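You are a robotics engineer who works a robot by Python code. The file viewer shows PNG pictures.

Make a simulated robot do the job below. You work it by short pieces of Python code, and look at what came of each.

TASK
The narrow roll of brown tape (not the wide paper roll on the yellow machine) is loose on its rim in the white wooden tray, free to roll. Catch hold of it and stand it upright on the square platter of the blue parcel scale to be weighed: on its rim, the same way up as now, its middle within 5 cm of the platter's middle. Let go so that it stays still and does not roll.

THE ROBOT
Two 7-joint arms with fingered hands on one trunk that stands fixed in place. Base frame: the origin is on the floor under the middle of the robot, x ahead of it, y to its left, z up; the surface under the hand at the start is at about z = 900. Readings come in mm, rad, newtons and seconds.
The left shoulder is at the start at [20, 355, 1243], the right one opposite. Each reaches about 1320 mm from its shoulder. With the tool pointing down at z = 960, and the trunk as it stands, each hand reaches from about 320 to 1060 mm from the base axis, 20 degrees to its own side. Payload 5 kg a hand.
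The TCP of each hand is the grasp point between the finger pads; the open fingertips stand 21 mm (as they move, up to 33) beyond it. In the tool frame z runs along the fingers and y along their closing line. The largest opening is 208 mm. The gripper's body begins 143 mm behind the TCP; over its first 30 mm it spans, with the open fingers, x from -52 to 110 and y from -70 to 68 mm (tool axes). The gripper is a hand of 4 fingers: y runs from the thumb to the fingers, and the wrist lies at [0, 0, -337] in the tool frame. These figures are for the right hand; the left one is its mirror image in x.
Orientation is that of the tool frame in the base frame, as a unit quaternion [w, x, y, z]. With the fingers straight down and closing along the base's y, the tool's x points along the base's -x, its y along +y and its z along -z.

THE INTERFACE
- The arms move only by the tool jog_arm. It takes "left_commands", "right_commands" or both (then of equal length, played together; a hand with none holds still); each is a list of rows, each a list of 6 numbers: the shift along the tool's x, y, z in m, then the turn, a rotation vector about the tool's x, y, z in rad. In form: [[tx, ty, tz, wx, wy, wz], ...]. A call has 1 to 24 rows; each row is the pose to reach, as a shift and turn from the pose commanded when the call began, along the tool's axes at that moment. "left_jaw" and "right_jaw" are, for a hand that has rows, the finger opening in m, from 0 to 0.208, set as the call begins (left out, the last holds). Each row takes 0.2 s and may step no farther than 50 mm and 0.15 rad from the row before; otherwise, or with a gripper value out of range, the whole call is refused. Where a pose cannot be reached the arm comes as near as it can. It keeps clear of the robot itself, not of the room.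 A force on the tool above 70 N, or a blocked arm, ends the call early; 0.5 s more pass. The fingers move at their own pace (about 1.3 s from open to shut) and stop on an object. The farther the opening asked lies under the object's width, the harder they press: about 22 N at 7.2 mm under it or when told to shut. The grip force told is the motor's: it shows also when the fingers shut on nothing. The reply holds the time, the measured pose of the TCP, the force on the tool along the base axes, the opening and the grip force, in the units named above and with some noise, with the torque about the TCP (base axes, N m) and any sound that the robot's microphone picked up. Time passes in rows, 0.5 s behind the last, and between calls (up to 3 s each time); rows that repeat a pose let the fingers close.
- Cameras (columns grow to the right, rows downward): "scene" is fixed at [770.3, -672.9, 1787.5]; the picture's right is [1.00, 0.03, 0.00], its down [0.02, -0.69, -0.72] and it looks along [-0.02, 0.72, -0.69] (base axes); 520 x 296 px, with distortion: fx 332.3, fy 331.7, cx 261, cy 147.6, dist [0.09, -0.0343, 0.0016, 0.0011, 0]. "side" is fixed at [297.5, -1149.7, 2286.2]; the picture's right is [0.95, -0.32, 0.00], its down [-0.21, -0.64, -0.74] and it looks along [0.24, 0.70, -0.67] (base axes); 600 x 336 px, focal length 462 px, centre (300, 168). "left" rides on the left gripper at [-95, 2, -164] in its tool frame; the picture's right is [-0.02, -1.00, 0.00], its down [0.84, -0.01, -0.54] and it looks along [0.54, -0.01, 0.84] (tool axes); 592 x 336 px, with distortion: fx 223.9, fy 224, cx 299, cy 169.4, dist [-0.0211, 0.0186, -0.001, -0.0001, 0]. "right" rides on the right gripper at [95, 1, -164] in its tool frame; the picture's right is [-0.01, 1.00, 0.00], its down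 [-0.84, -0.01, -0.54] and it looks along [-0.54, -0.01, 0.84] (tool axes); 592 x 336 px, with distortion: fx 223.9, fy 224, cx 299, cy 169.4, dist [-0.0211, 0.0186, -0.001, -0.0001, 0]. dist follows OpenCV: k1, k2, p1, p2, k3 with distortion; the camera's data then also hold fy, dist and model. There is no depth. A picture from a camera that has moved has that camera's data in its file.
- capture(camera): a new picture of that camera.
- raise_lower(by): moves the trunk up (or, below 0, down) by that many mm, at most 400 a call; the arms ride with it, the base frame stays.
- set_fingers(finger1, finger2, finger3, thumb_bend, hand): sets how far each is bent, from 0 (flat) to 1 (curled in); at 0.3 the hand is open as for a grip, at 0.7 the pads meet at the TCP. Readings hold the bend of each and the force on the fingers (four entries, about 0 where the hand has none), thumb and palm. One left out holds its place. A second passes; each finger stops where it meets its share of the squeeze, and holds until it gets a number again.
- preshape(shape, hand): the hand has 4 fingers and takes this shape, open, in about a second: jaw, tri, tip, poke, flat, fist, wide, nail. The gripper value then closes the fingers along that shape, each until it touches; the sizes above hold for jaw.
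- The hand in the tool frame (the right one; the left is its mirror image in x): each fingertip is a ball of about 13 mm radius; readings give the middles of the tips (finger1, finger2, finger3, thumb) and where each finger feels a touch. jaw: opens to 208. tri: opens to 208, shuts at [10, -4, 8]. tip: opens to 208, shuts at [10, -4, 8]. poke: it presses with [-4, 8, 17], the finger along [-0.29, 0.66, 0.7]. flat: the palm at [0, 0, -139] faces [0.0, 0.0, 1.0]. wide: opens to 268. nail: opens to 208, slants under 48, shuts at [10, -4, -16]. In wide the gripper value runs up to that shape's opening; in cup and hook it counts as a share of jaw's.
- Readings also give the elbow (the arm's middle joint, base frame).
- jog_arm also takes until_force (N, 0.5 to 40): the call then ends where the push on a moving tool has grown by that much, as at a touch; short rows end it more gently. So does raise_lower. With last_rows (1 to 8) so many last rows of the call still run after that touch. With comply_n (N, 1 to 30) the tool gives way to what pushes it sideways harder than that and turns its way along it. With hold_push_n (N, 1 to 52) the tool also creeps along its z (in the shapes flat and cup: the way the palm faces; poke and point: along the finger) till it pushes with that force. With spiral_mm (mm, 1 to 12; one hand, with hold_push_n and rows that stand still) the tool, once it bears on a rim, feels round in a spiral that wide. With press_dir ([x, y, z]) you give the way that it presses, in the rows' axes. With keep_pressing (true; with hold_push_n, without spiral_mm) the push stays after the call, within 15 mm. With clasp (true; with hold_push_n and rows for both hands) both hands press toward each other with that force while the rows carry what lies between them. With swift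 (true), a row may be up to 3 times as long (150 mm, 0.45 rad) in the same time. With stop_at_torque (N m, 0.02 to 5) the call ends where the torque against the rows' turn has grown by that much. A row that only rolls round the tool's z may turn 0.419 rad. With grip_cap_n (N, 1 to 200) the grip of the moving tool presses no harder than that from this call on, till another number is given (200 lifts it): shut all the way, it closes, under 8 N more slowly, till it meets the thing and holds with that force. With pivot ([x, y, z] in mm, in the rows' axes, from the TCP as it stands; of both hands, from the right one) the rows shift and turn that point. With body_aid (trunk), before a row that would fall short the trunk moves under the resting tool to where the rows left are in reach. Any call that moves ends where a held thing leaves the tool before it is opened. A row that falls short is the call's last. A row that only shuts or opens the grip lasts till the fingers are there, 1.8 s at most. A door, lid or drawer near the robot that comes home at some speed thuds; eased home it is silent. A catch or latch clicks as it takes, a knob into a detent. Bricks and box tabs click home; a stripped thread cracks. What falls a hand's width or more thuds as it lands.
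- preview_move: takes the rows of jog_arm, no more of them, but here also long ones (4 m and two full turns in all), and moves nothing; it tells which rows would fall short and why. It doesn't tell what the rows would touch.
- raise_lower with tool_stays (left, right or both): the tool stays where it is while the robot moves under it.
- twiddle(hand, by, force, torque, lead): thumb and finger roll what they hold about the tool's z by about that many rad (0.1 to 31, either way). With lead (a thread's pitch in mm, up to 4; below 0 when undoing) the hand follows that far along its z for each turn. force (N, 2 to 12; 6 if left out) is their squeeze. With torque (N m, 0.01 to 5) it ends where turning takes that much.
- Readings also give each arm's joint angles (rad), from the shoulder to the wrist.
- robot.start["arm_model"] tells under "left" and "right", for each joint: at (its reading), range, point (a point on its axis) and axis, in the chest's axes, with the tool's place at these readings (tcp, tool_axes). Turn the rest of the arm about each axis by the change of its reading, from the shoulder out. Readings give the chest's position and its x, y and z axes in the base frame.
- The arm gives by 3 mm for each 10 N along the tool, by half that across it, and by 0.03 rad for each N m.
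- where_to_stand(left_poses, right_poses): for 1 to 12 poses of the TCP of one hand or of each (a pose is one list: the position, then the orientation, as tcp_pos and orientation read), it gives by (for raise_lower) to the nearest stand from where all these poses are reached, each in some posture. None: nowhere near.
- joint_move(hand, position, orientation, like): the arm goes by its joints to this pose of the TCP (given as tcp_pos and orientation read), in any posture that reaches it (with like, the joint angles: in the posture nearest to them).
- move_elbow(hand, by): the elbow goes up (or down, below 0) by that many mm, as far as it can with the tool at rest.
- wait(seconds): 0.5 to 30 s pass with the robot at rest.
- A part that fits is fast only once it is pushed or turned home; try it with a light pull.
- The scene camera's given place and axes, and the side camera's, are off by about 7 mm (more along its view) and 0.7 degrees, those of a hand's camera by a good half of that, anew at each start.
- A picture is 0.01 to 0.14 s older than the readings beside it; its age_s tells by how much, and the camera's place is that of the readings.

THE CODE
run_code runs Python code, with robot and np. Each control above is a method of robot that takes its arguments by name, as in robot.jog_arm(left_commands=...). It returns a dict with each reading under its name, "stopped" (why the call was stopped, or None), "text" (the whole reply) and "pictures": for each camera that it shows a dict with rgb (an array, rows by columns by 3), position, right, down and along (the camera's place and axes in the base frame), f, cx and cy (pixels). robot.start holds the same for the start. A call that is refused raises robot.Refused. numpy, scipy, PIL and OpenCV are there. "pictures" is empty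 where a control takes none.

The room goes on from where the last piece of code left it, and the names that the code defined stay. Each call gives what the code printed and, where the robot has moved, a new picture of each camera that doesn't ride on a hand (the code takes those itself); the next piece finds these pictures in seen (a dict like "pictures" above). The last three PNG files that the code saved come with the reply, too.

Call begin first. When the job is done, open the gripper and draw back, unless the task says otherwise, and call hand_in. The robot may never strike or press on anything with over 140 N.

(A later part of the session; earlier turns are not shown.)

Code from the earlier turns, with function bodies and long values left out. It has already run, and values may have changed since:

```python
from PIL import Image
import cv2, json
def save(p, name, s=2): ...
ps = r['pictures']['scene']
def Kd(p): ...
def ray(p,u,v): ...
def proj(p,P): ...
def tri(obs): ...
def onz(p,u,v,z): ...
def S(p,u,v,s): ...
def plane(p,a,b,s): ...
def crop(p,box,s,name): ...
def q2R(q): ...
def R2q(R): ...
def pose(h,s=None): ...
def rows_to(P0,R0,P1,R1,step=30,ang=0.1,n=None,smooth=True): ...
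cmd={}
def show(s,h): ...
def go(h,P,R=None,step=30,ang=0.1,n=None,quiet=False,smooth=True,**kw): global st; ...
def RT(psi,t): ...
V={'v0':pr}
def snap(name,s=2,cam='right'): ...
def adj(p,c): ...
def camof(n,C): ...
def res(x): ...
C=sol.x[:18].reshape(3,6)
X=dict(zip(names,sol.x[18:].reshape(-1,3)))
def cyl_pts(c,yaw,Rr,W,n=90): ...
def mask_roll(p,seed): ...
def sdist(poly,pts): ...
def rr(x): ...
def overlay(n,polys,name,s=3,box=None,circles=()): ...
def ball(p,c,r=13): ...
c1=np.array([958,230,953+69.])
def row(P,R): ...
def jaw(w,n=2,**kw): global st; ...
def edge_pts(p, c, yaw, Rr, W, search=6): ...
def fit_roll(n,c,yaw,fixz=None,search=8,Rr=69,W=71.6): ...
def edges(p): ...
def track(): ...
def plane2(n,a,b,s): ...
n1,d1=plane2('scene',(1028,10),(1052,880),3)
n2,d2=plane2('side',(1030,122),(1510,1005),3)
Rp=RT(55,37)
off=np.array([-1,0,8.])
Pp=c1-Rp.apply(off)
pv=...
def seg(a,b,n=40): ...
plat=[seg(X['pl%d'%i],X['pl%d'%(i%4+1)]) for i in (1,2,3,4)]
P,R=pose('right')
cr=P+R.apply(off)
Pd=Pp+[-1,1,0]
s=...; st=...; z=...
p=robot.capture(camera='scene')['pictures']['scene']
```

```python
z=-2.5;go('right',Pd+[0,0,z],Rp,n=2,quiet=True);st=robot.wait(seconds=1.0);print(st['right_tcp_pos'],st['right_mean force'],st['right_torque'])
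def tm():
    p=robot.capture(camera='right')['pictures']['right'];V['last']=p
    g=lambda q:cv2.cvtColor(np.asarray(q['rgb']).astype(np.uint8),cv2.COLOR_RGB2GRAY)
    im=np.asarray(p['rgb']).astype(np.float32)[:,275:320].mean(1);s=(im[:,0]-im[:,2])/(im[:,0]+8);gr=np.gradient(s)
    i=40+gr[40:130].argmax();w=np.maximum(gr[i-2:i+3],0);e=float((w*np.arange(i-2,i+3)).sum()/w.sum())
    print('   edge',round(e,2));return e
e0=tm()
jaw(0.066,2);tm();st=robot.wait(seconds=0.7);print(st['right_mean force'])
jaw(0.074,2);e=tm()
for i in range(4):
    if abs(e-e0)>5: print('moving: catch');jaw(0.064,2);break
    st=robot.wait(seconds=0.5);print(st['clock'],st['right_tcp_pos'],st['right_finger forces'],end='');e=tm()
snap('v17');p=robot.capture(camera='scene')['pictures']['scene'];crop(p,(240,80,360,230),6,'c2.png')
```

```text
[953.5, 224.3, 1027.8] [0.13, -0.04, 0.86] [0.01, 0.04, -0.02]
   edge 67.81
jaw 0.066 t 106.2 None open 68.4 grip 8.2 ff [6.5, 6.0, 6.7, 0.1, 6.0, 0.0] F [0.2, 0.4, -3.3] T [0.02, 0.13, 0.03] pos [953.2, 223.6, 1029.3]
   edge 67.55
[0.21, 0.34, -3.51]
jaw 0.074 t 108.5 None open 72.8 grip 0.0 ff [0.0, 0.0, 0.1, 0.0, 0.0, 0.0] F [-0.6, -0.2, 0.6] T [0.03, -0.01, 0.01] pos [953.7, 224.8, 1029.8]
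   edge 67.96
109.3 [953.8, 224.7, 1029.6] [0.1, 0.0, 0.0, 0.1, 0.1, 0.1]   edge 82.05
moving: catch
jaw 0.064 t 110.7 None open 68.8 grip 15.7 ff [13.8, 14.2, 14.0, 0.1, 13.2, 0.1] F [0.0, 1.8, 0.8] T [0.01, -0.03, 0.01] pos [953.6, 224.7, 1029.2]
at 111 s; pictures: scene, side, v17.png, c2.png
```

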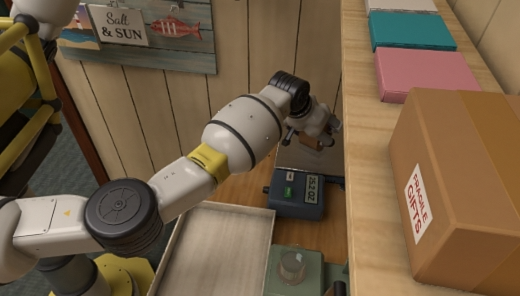

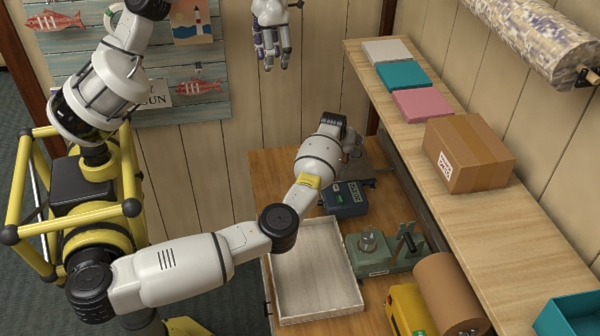

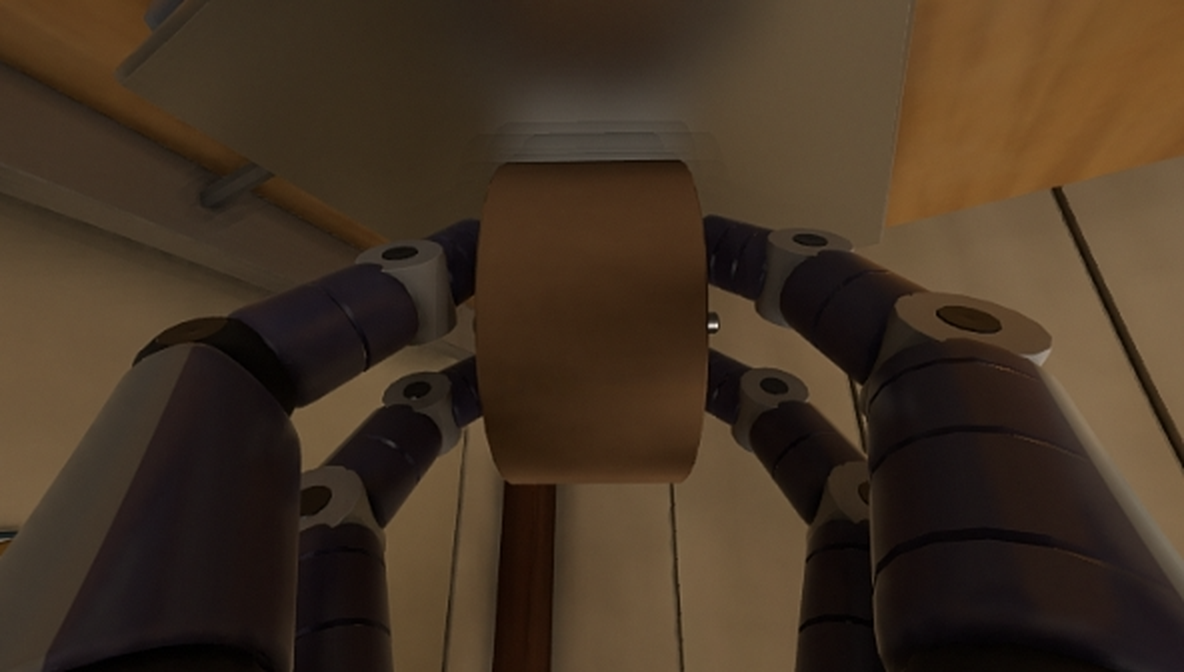

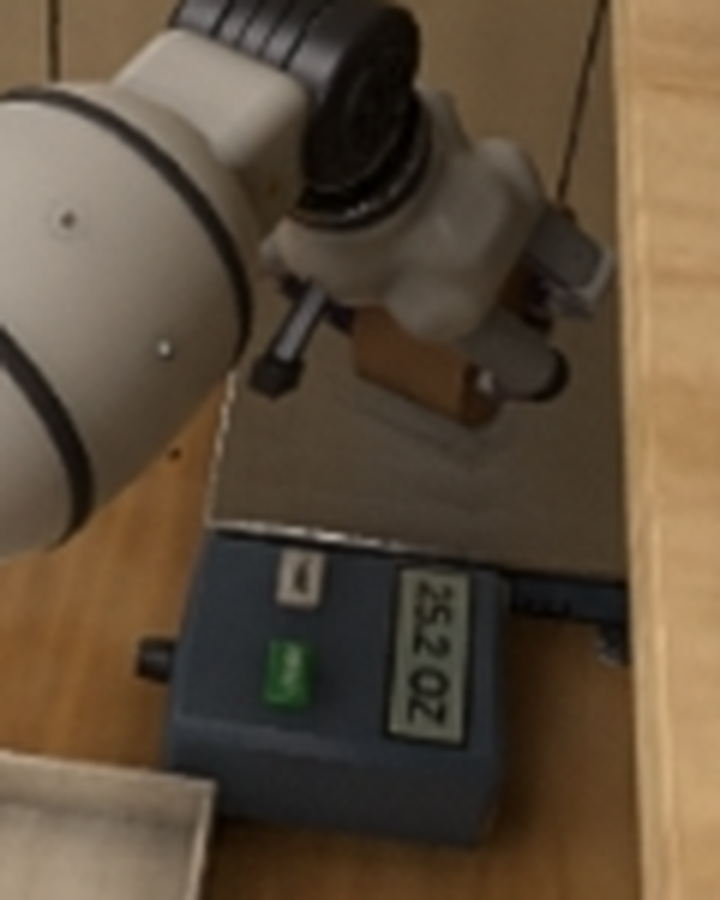

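```python
x,e=fit_roll('v17',c1+[9,13,0],np.radians(-35));P,R=pose('right');print(x,np.degrees(x[3]),e,'in tool',R.inv().apply(x[:3]-P))
e0=tm()
jaw(0.077,1);e=tm()
for i in range(8):
    if abs(e-e0)>7: print('moving: catch');jaw(0.064,2);tm();break
    st=robot.wait(seconds=0.5);print(st['clock'],st['right_tcp_pos'],st['right_opening'],st['right_finger forces'],end='');e=tm()
snap('v18');p=robot.capture(camera='scene')['pictures']['scene'];crop(p,(240,80,360,230),6,'c2.png')
```

```text
[ 966.838   241.9037 1019.8926   -0.608 ] -34.83541707506835 0.6511856505680189 in tool [-11.6629  -0.9932  20.5142]
   edge 80.09
jaw 0.077 t 111.8 None open 76.8 grip 0.1 ff [0.0, 0.0, 0.0, 0.0, 0.0, 0.1] F [-0.2, 0.8, 1.3] T [0.04, 0.04, 0.02] pos [953.5, 223.4, 1029.3]
   edge 79.77
112.3 [953.4, 223.5, 1029.3] 77.5 [0.0, 0.0, 0.0, 0.1, 0.0, 0.1]   edge 79.66
112.8 [953.4, 223.6, 1029.3] 77.5 [0.0, 0.1, 0.1, 0.1, 0.1, 0.1]   edge 79.67
113.3 [953.4, 223.6, 1029.3] 77.5 [0.0, 0.1, 0.0, 0.0, 0.0, 0.0]   edge 79.67
113.8 [953.4, 223.6, 1029.3] 77.5 [0.0, 0.0, 0.0, 0.1, 0.0, 0.1]   edge 79.69
114.3 [953.4, 223.6, 1029.3] 77.5 [0.0, 0.1, 0.0, 0.1, 0.0, 0.2]   edge 79.67
114.8 [953.4, 223.6, 1029.3] 77.5 [0.1, 0.1, 0.0, 0.0, 0.0, 0.1]   edge 79.68
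115.4 [953.4, 223.6, 1029.3] 77.5 [0.0, 0.0, 0.0, 0.1, 0.1, 0.1]   edge 79.62
115.9 [953.4, 223.6, 1029.3] 77.5 [0.0, 0.0, 0.1, 0.0, 0.0, 0.0]   edge 79.67
at 116 s; pictures: scene, side, v18.png, c2.png
```

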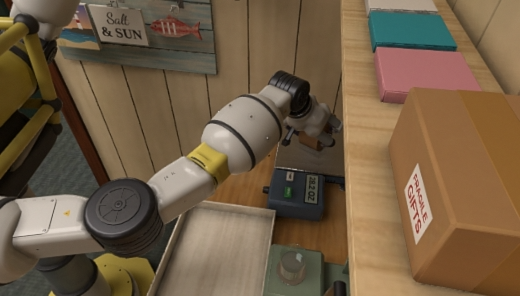

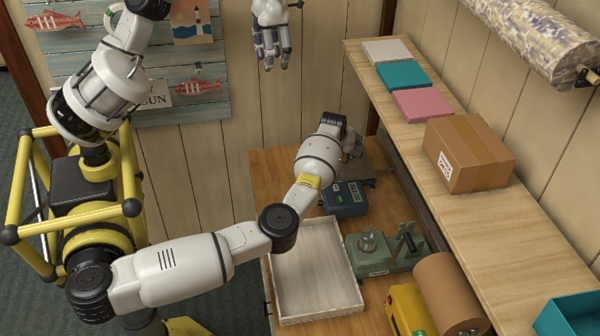

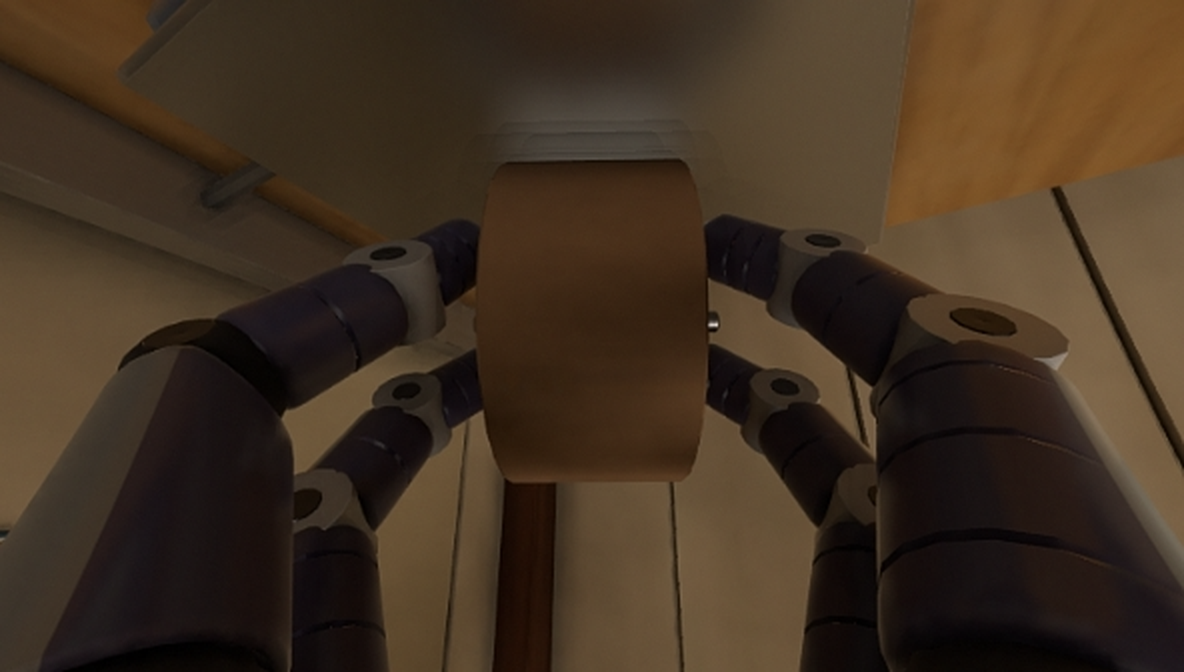

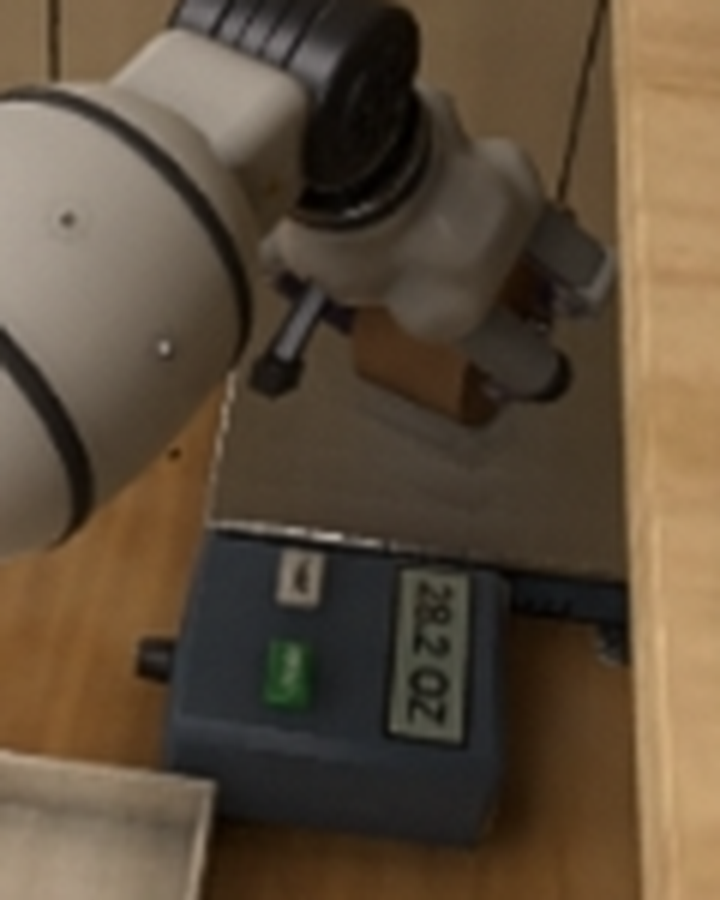

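```python
e0=tm();ok=True
for w in (0.085,0.095,0.108,0.125,0.145):
    jaw(w,1);e=tm()
    if abs(e-e0)>4: print('moving: catch');jaw(0.064,2);tm();ok=False;break
if ok:
  for i in range(8):
    st=robot.wait(seconds=0.6);print(st['clock'],st['right_opening'],end='');e=tm()
    if abs(e-e0)>4: print('moving: catch');jaw(0.064,2);tm();break
snap('v19')
```

```text
edge 79.66
jaw 0.085 t 116.4 None open 85.5 grip 0.1 ff [0.0, 0.1, 0.0, 0.1, 0.1, 0.0] F [-0.4, 0.1, -0.1] T [-0.02, -0.01, 0.0] pos [953.4, 223.6, 1029.3]
   edge 79.67
jaw 0.095 t 117.0 None open 94.9 grip 0.1 ff [0.0, 0.0, 0.1, 0.0, 0.0, 0.0] F [0.2, 0.2, 0.4] T [-0.02, -0.01, 0.02] pos [953.4, 223.6, 1029.3]
   edge 79.65
jaw 0.108 t 117.6 None open 107.1 grip 0.1 ff [0.1, 0.1, 0.1, 0.0, 0.1, 0.1] F [-0.1, 0.1, -0.2] T [0.01, 0.04, 0.02] pos [953.4, 223.6, 1029.3]
   edge 79.63
jaw 0.125 t 118.4 None open 122.4 grip 0.1 ff [0.0, 0.1, 0.0, 0.0, 0.1, 0.0] F [-0.5, 0.5, -0.5] T [0.02, 0.02, -0.01] pos [953.4, 223.6, 1029.3]
   edge 79.66
jaw 0.145 t 123.6 None open 141.0 grip 0.0 ff [0.0, 0.0, 0.1, 0.1, 0.0, 0.0] F [-0.5, 0.0, 0.8] T [0.0, 0.01, 0.0] pos [953.4, 223.6, 1029.3]
   edge 79.66
124.2 141.0   edge 79.68
124.8 141.0   edge 79.63
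125.4 141.0   edge 79.61
126.0 141.0   edge 79.69
126.6 141.0   edge 79.67
127.2 141.0   edge 79.66
127.8 141.0   edge 79.65
128.4 141.0   edge 79.7
at 128 s; pictures: scene, side, v19.png
```

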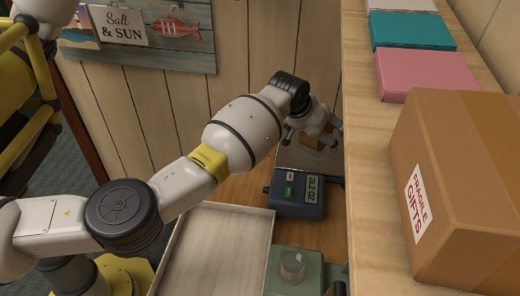

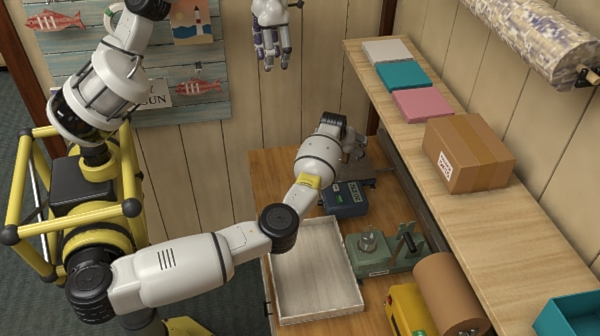

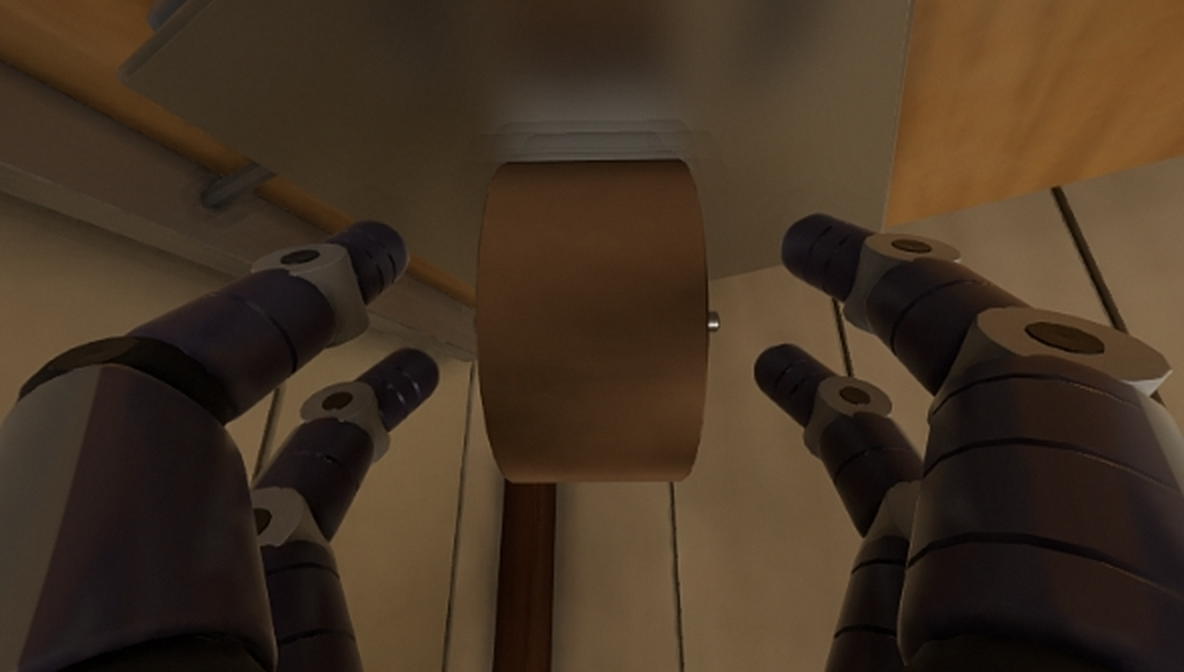

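```python
Pn=np.array(st['right_tcp_pos'],float);cmd['right']=(Pn,Rp)
h=np.array([np.cos(np.radians(55)),np.sin(np.radians(55)),0])
go('right',Pn-120*h+[0,0,75],Rp,step=12,until_force=5);st=robot.wait(seconds=0.5);snap('v20')
go('right',[730,70,1170],RT(35,30),step=20);st=robot.wait(seconds=1);snap('v21')
V['scene']=robot.capture(camera='scene')['pictures']['scene'];V['side']=robot.capture(camera='side')['pictures']['side']
pc=np.mean([X['pl%d'%i] for i in (1,2,3,4)],0)
for n in ('v20','v21','scene','side'):
    x,e=fit_roll(n,np.array([967,242,1021.5]),np.radians(-35),fixz=1021.8,search=4);print(n,x,np.degrees(x[3]),e,'off',np.linalg.norm(x[:2]-pc[:2]))
overlay('v21',plat+[cyl_pts(np.array([967,242,1021.8]),np.radians(-35),69,71.6)],'o21.png',2)
```

```text
t 135.6 stop None pos [884.7, 127.3, 1099.2] q [0.283, -0.439, 0.84, 0.146] F [0.0, 0.9, 0.2] T [0.01, 0.01, 0.0] open 141.0 grip 0.0 elbow [524.6, -429.1, 1264.7] J [1.592, 0.216, -1.347, 1.314, 1.442, -1.157, -1.429]
t 139.4 stop None pos [730.3, 71.2, 1166.6] q [0.249, -0.293, 0.92, 0.079] F [0.0, 0.2, -0.4] T [-0.01, -0.03, 0.0] open 141.0 grip 0.1 elbow [508.0, -477.1, 1349.5] J [1.77, 0.311, -1.381, 1.728, 1.412, -1.428, -0.74]
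v20 [ 963.7122  241.1264 1021.8961   -0.558 ] -31.969057425765577 0.49011372042924556 off 12.383371546027577
v21 [ 961.4169  240.0598 1021.7978   -0.6243] -35.772093657916045 0.3119052502273103 off 10.596573654341956
scene [ 966.539   244.7769 1021.7998   -0.606 ] -34.71968917114569 0.2512588137069329 off 16.90789265797993
side [ 964.8264  245.1488 1021.7999   -0.5744] -32.909595457527466 0.2602085325768038 off 16.520353514964047
at 140 s; pictures: scene, side, v20.png, v21.png, o21.png
```

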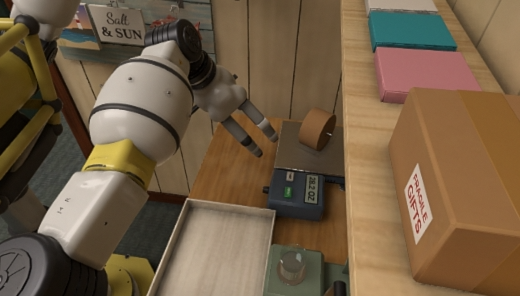

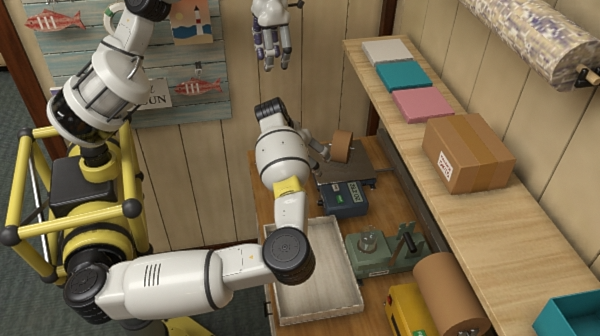

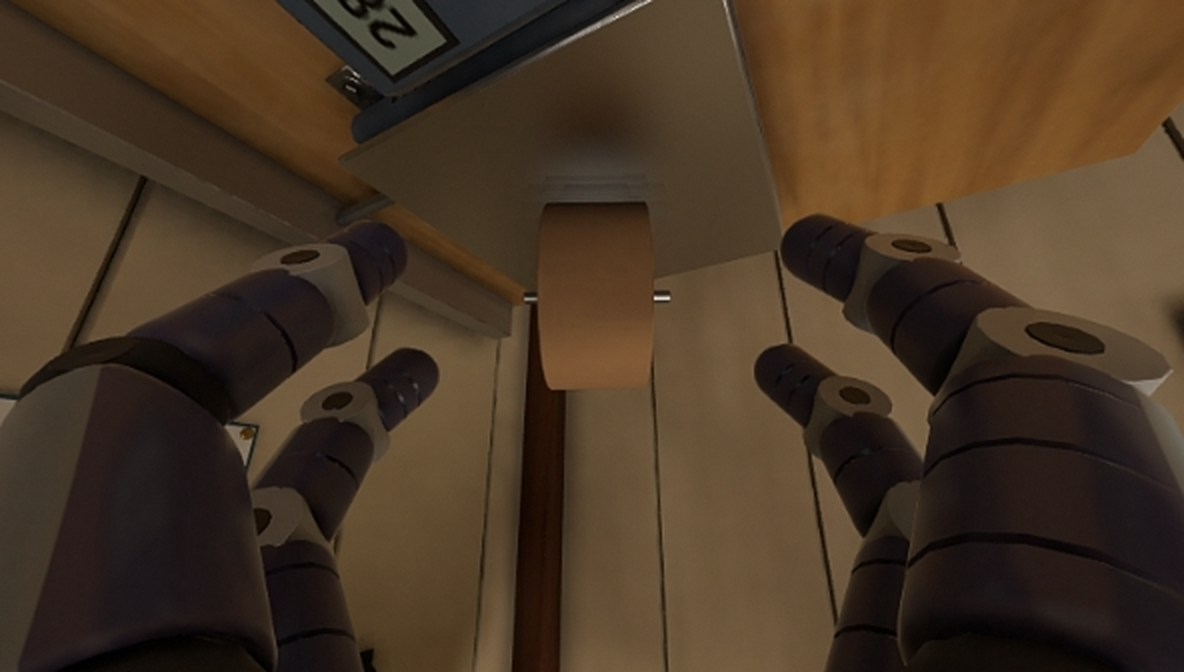

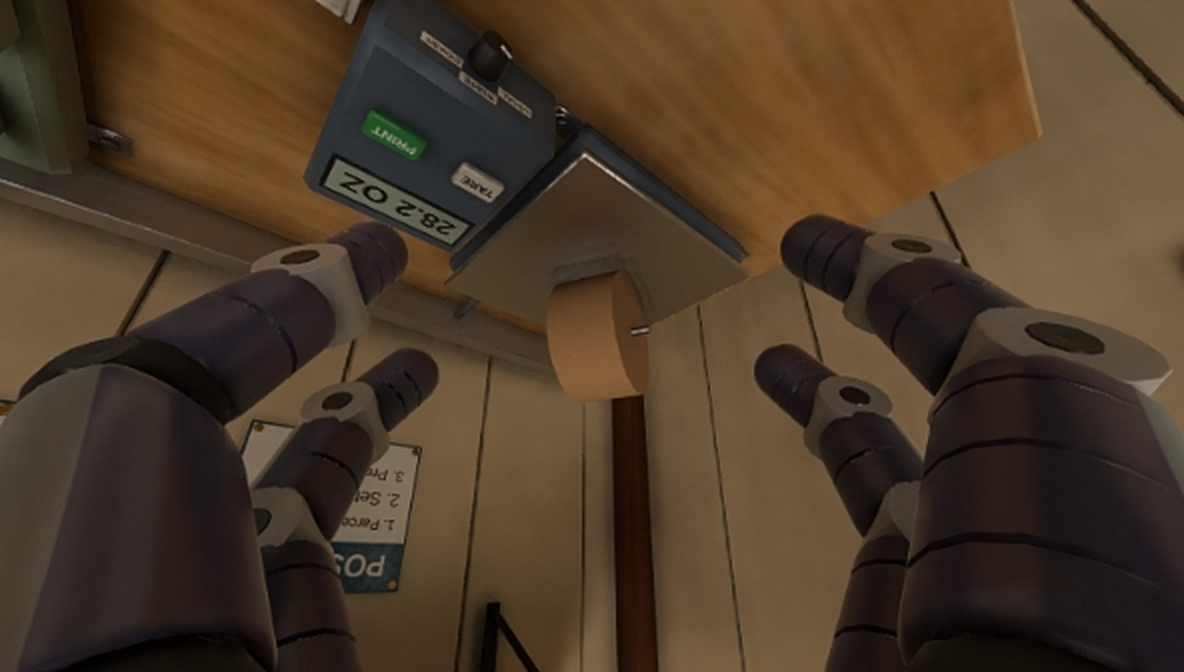

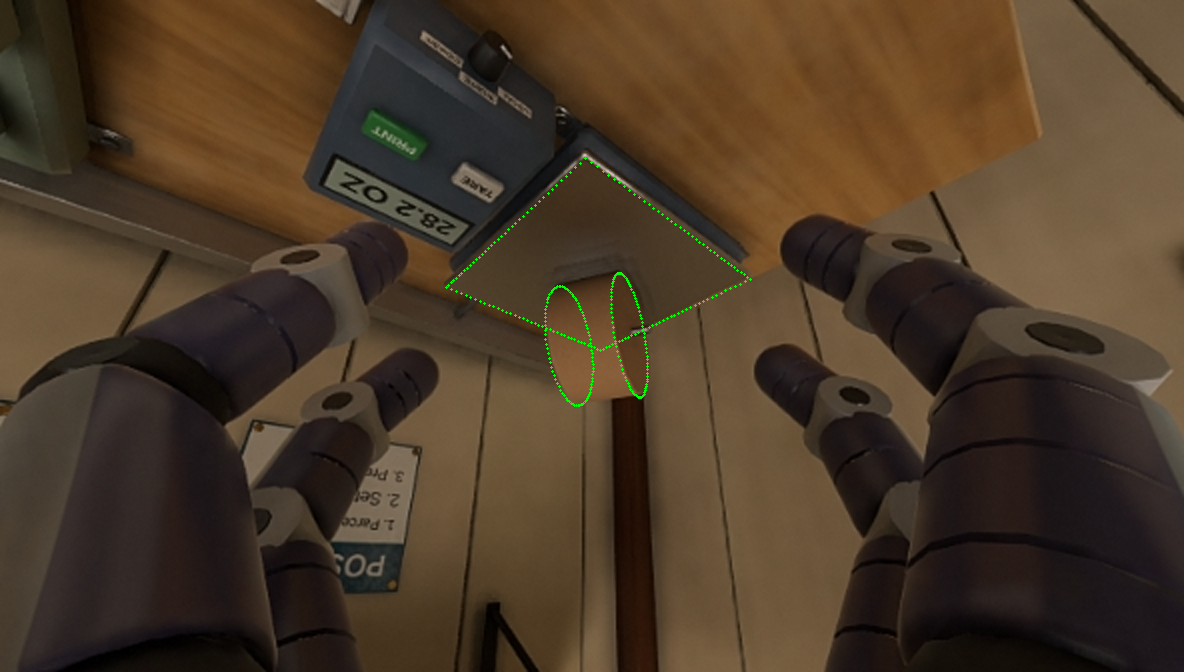

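```python
st=robot.wait(seconds=20);snap('v22')
V['scene']=robot.capture(camera='scene')['pictures']['scene']
for n in ('v21','v22','scene'):
    x,e=fit_roll(n,np.array([967,242,1021.5]),np.radians(-35),fixz=1021.8,search=4);print(n,x,np.degrees(x[3]),'off',np.linalg.norm(x[:2]-pc[:2]))
a=np.asarray(ps['rgb']);b=np.asarray(V['scene']['rgb'])
im=np.hstack([a[90:,140:420],b[90:,140:420]]).astype(np.uint8)
Image.fromarray(im).resize((im.shape[1]*3,im.shape[0]*3),Image.LANCZOS).save('cmp.png')
print(st['left_tcp_pos'],st['left_ft_force'],st['right_tcp_pos'],st['right_ft_force'])
```

```text
v21 [ 961.4169  240.0598 1021.7978   -0.6243] -35.772093657916045 off 10.596573654341956
v22 [ 962.3511  239.0196 1021.8065   -0.5948] -34.077578350022954 off 9.910128832042206
scene [ 966.3917  244.3923 1021.8006   -0.6036] -34.58207245198035 off 16.499117590197326
[675.4, 245.5, 1488.8] [-1.2, -0.1, -0.3] [730.4, 71.3, 1166.3] [0.2, -0.2, 0.4]
at 160 s; pictures: scene, side, v22.png, cmp.png
```

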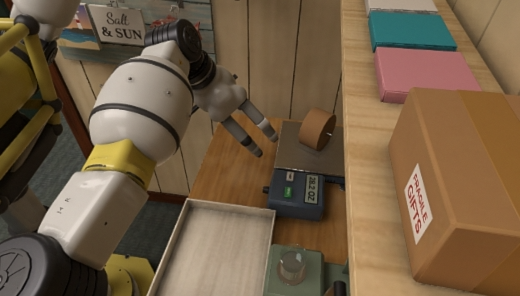

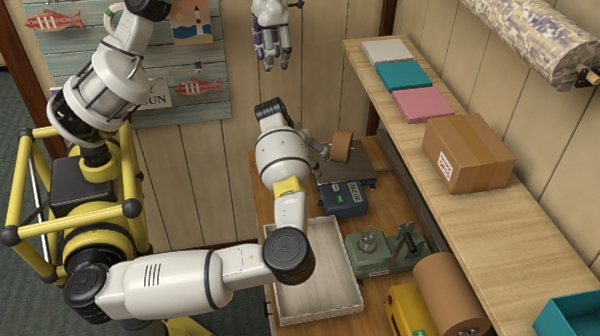

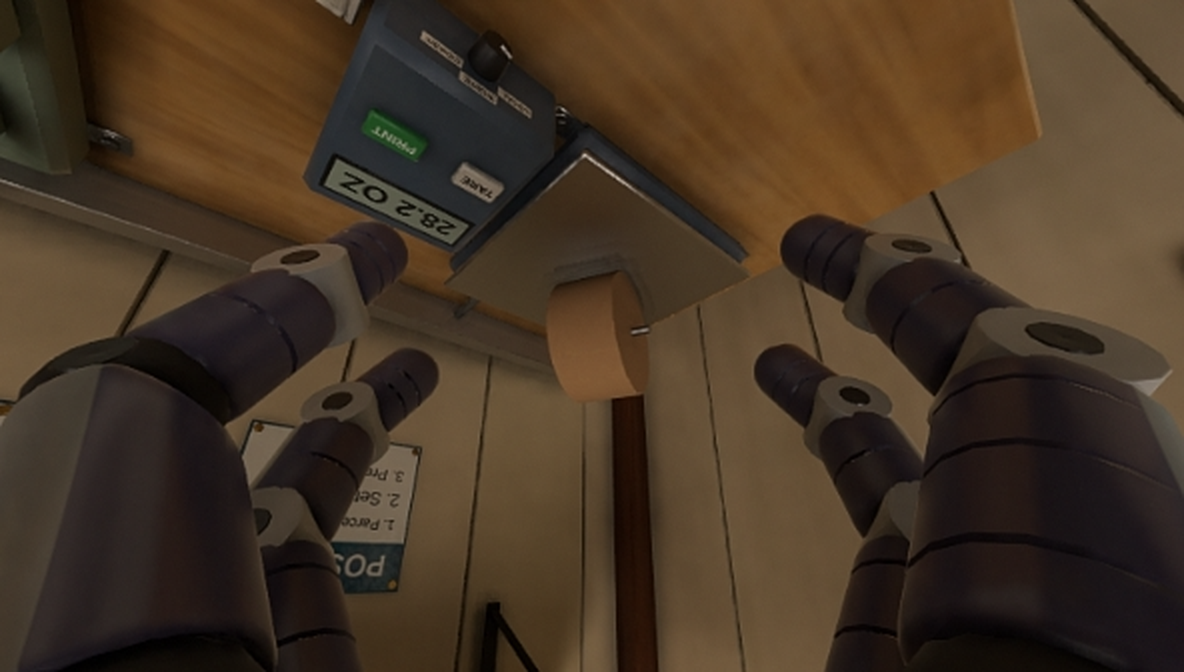

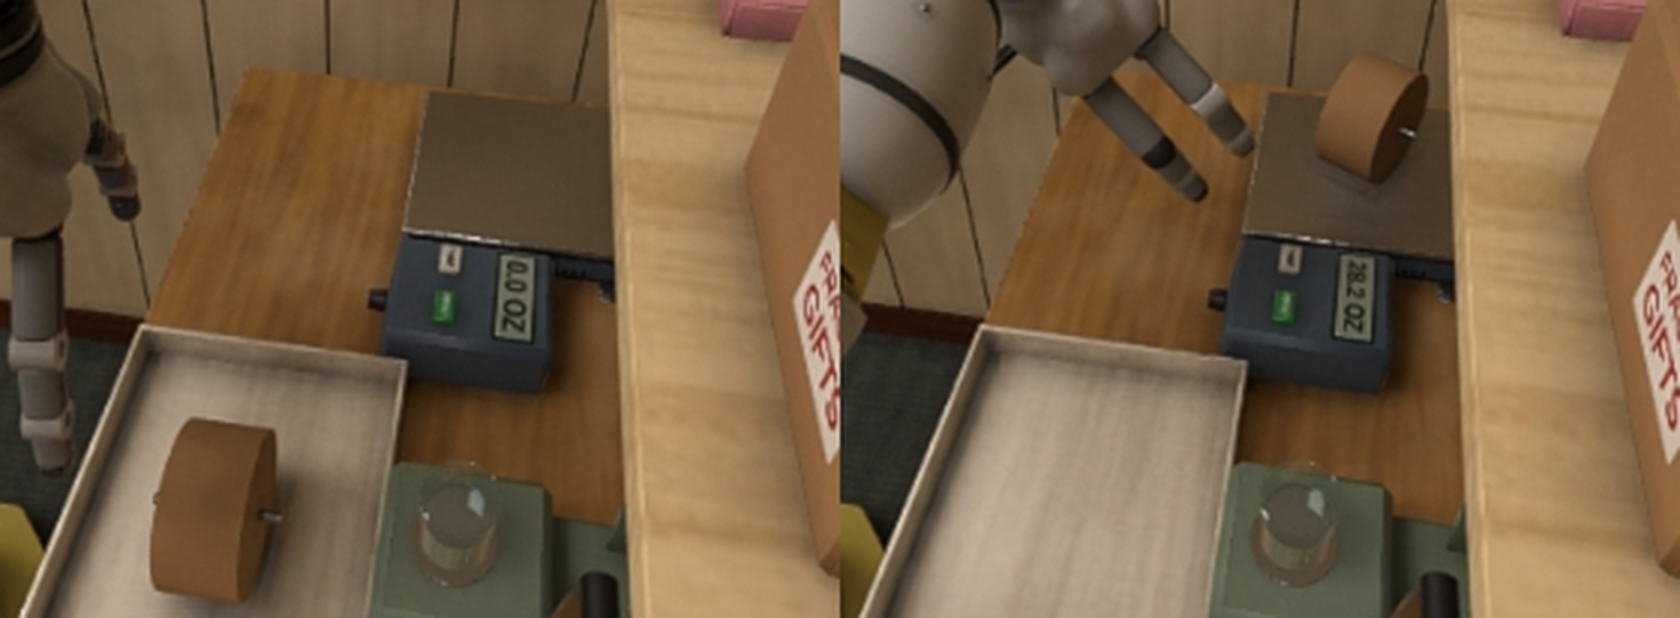

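Request:
hand_in()

```text
Handed in.
```

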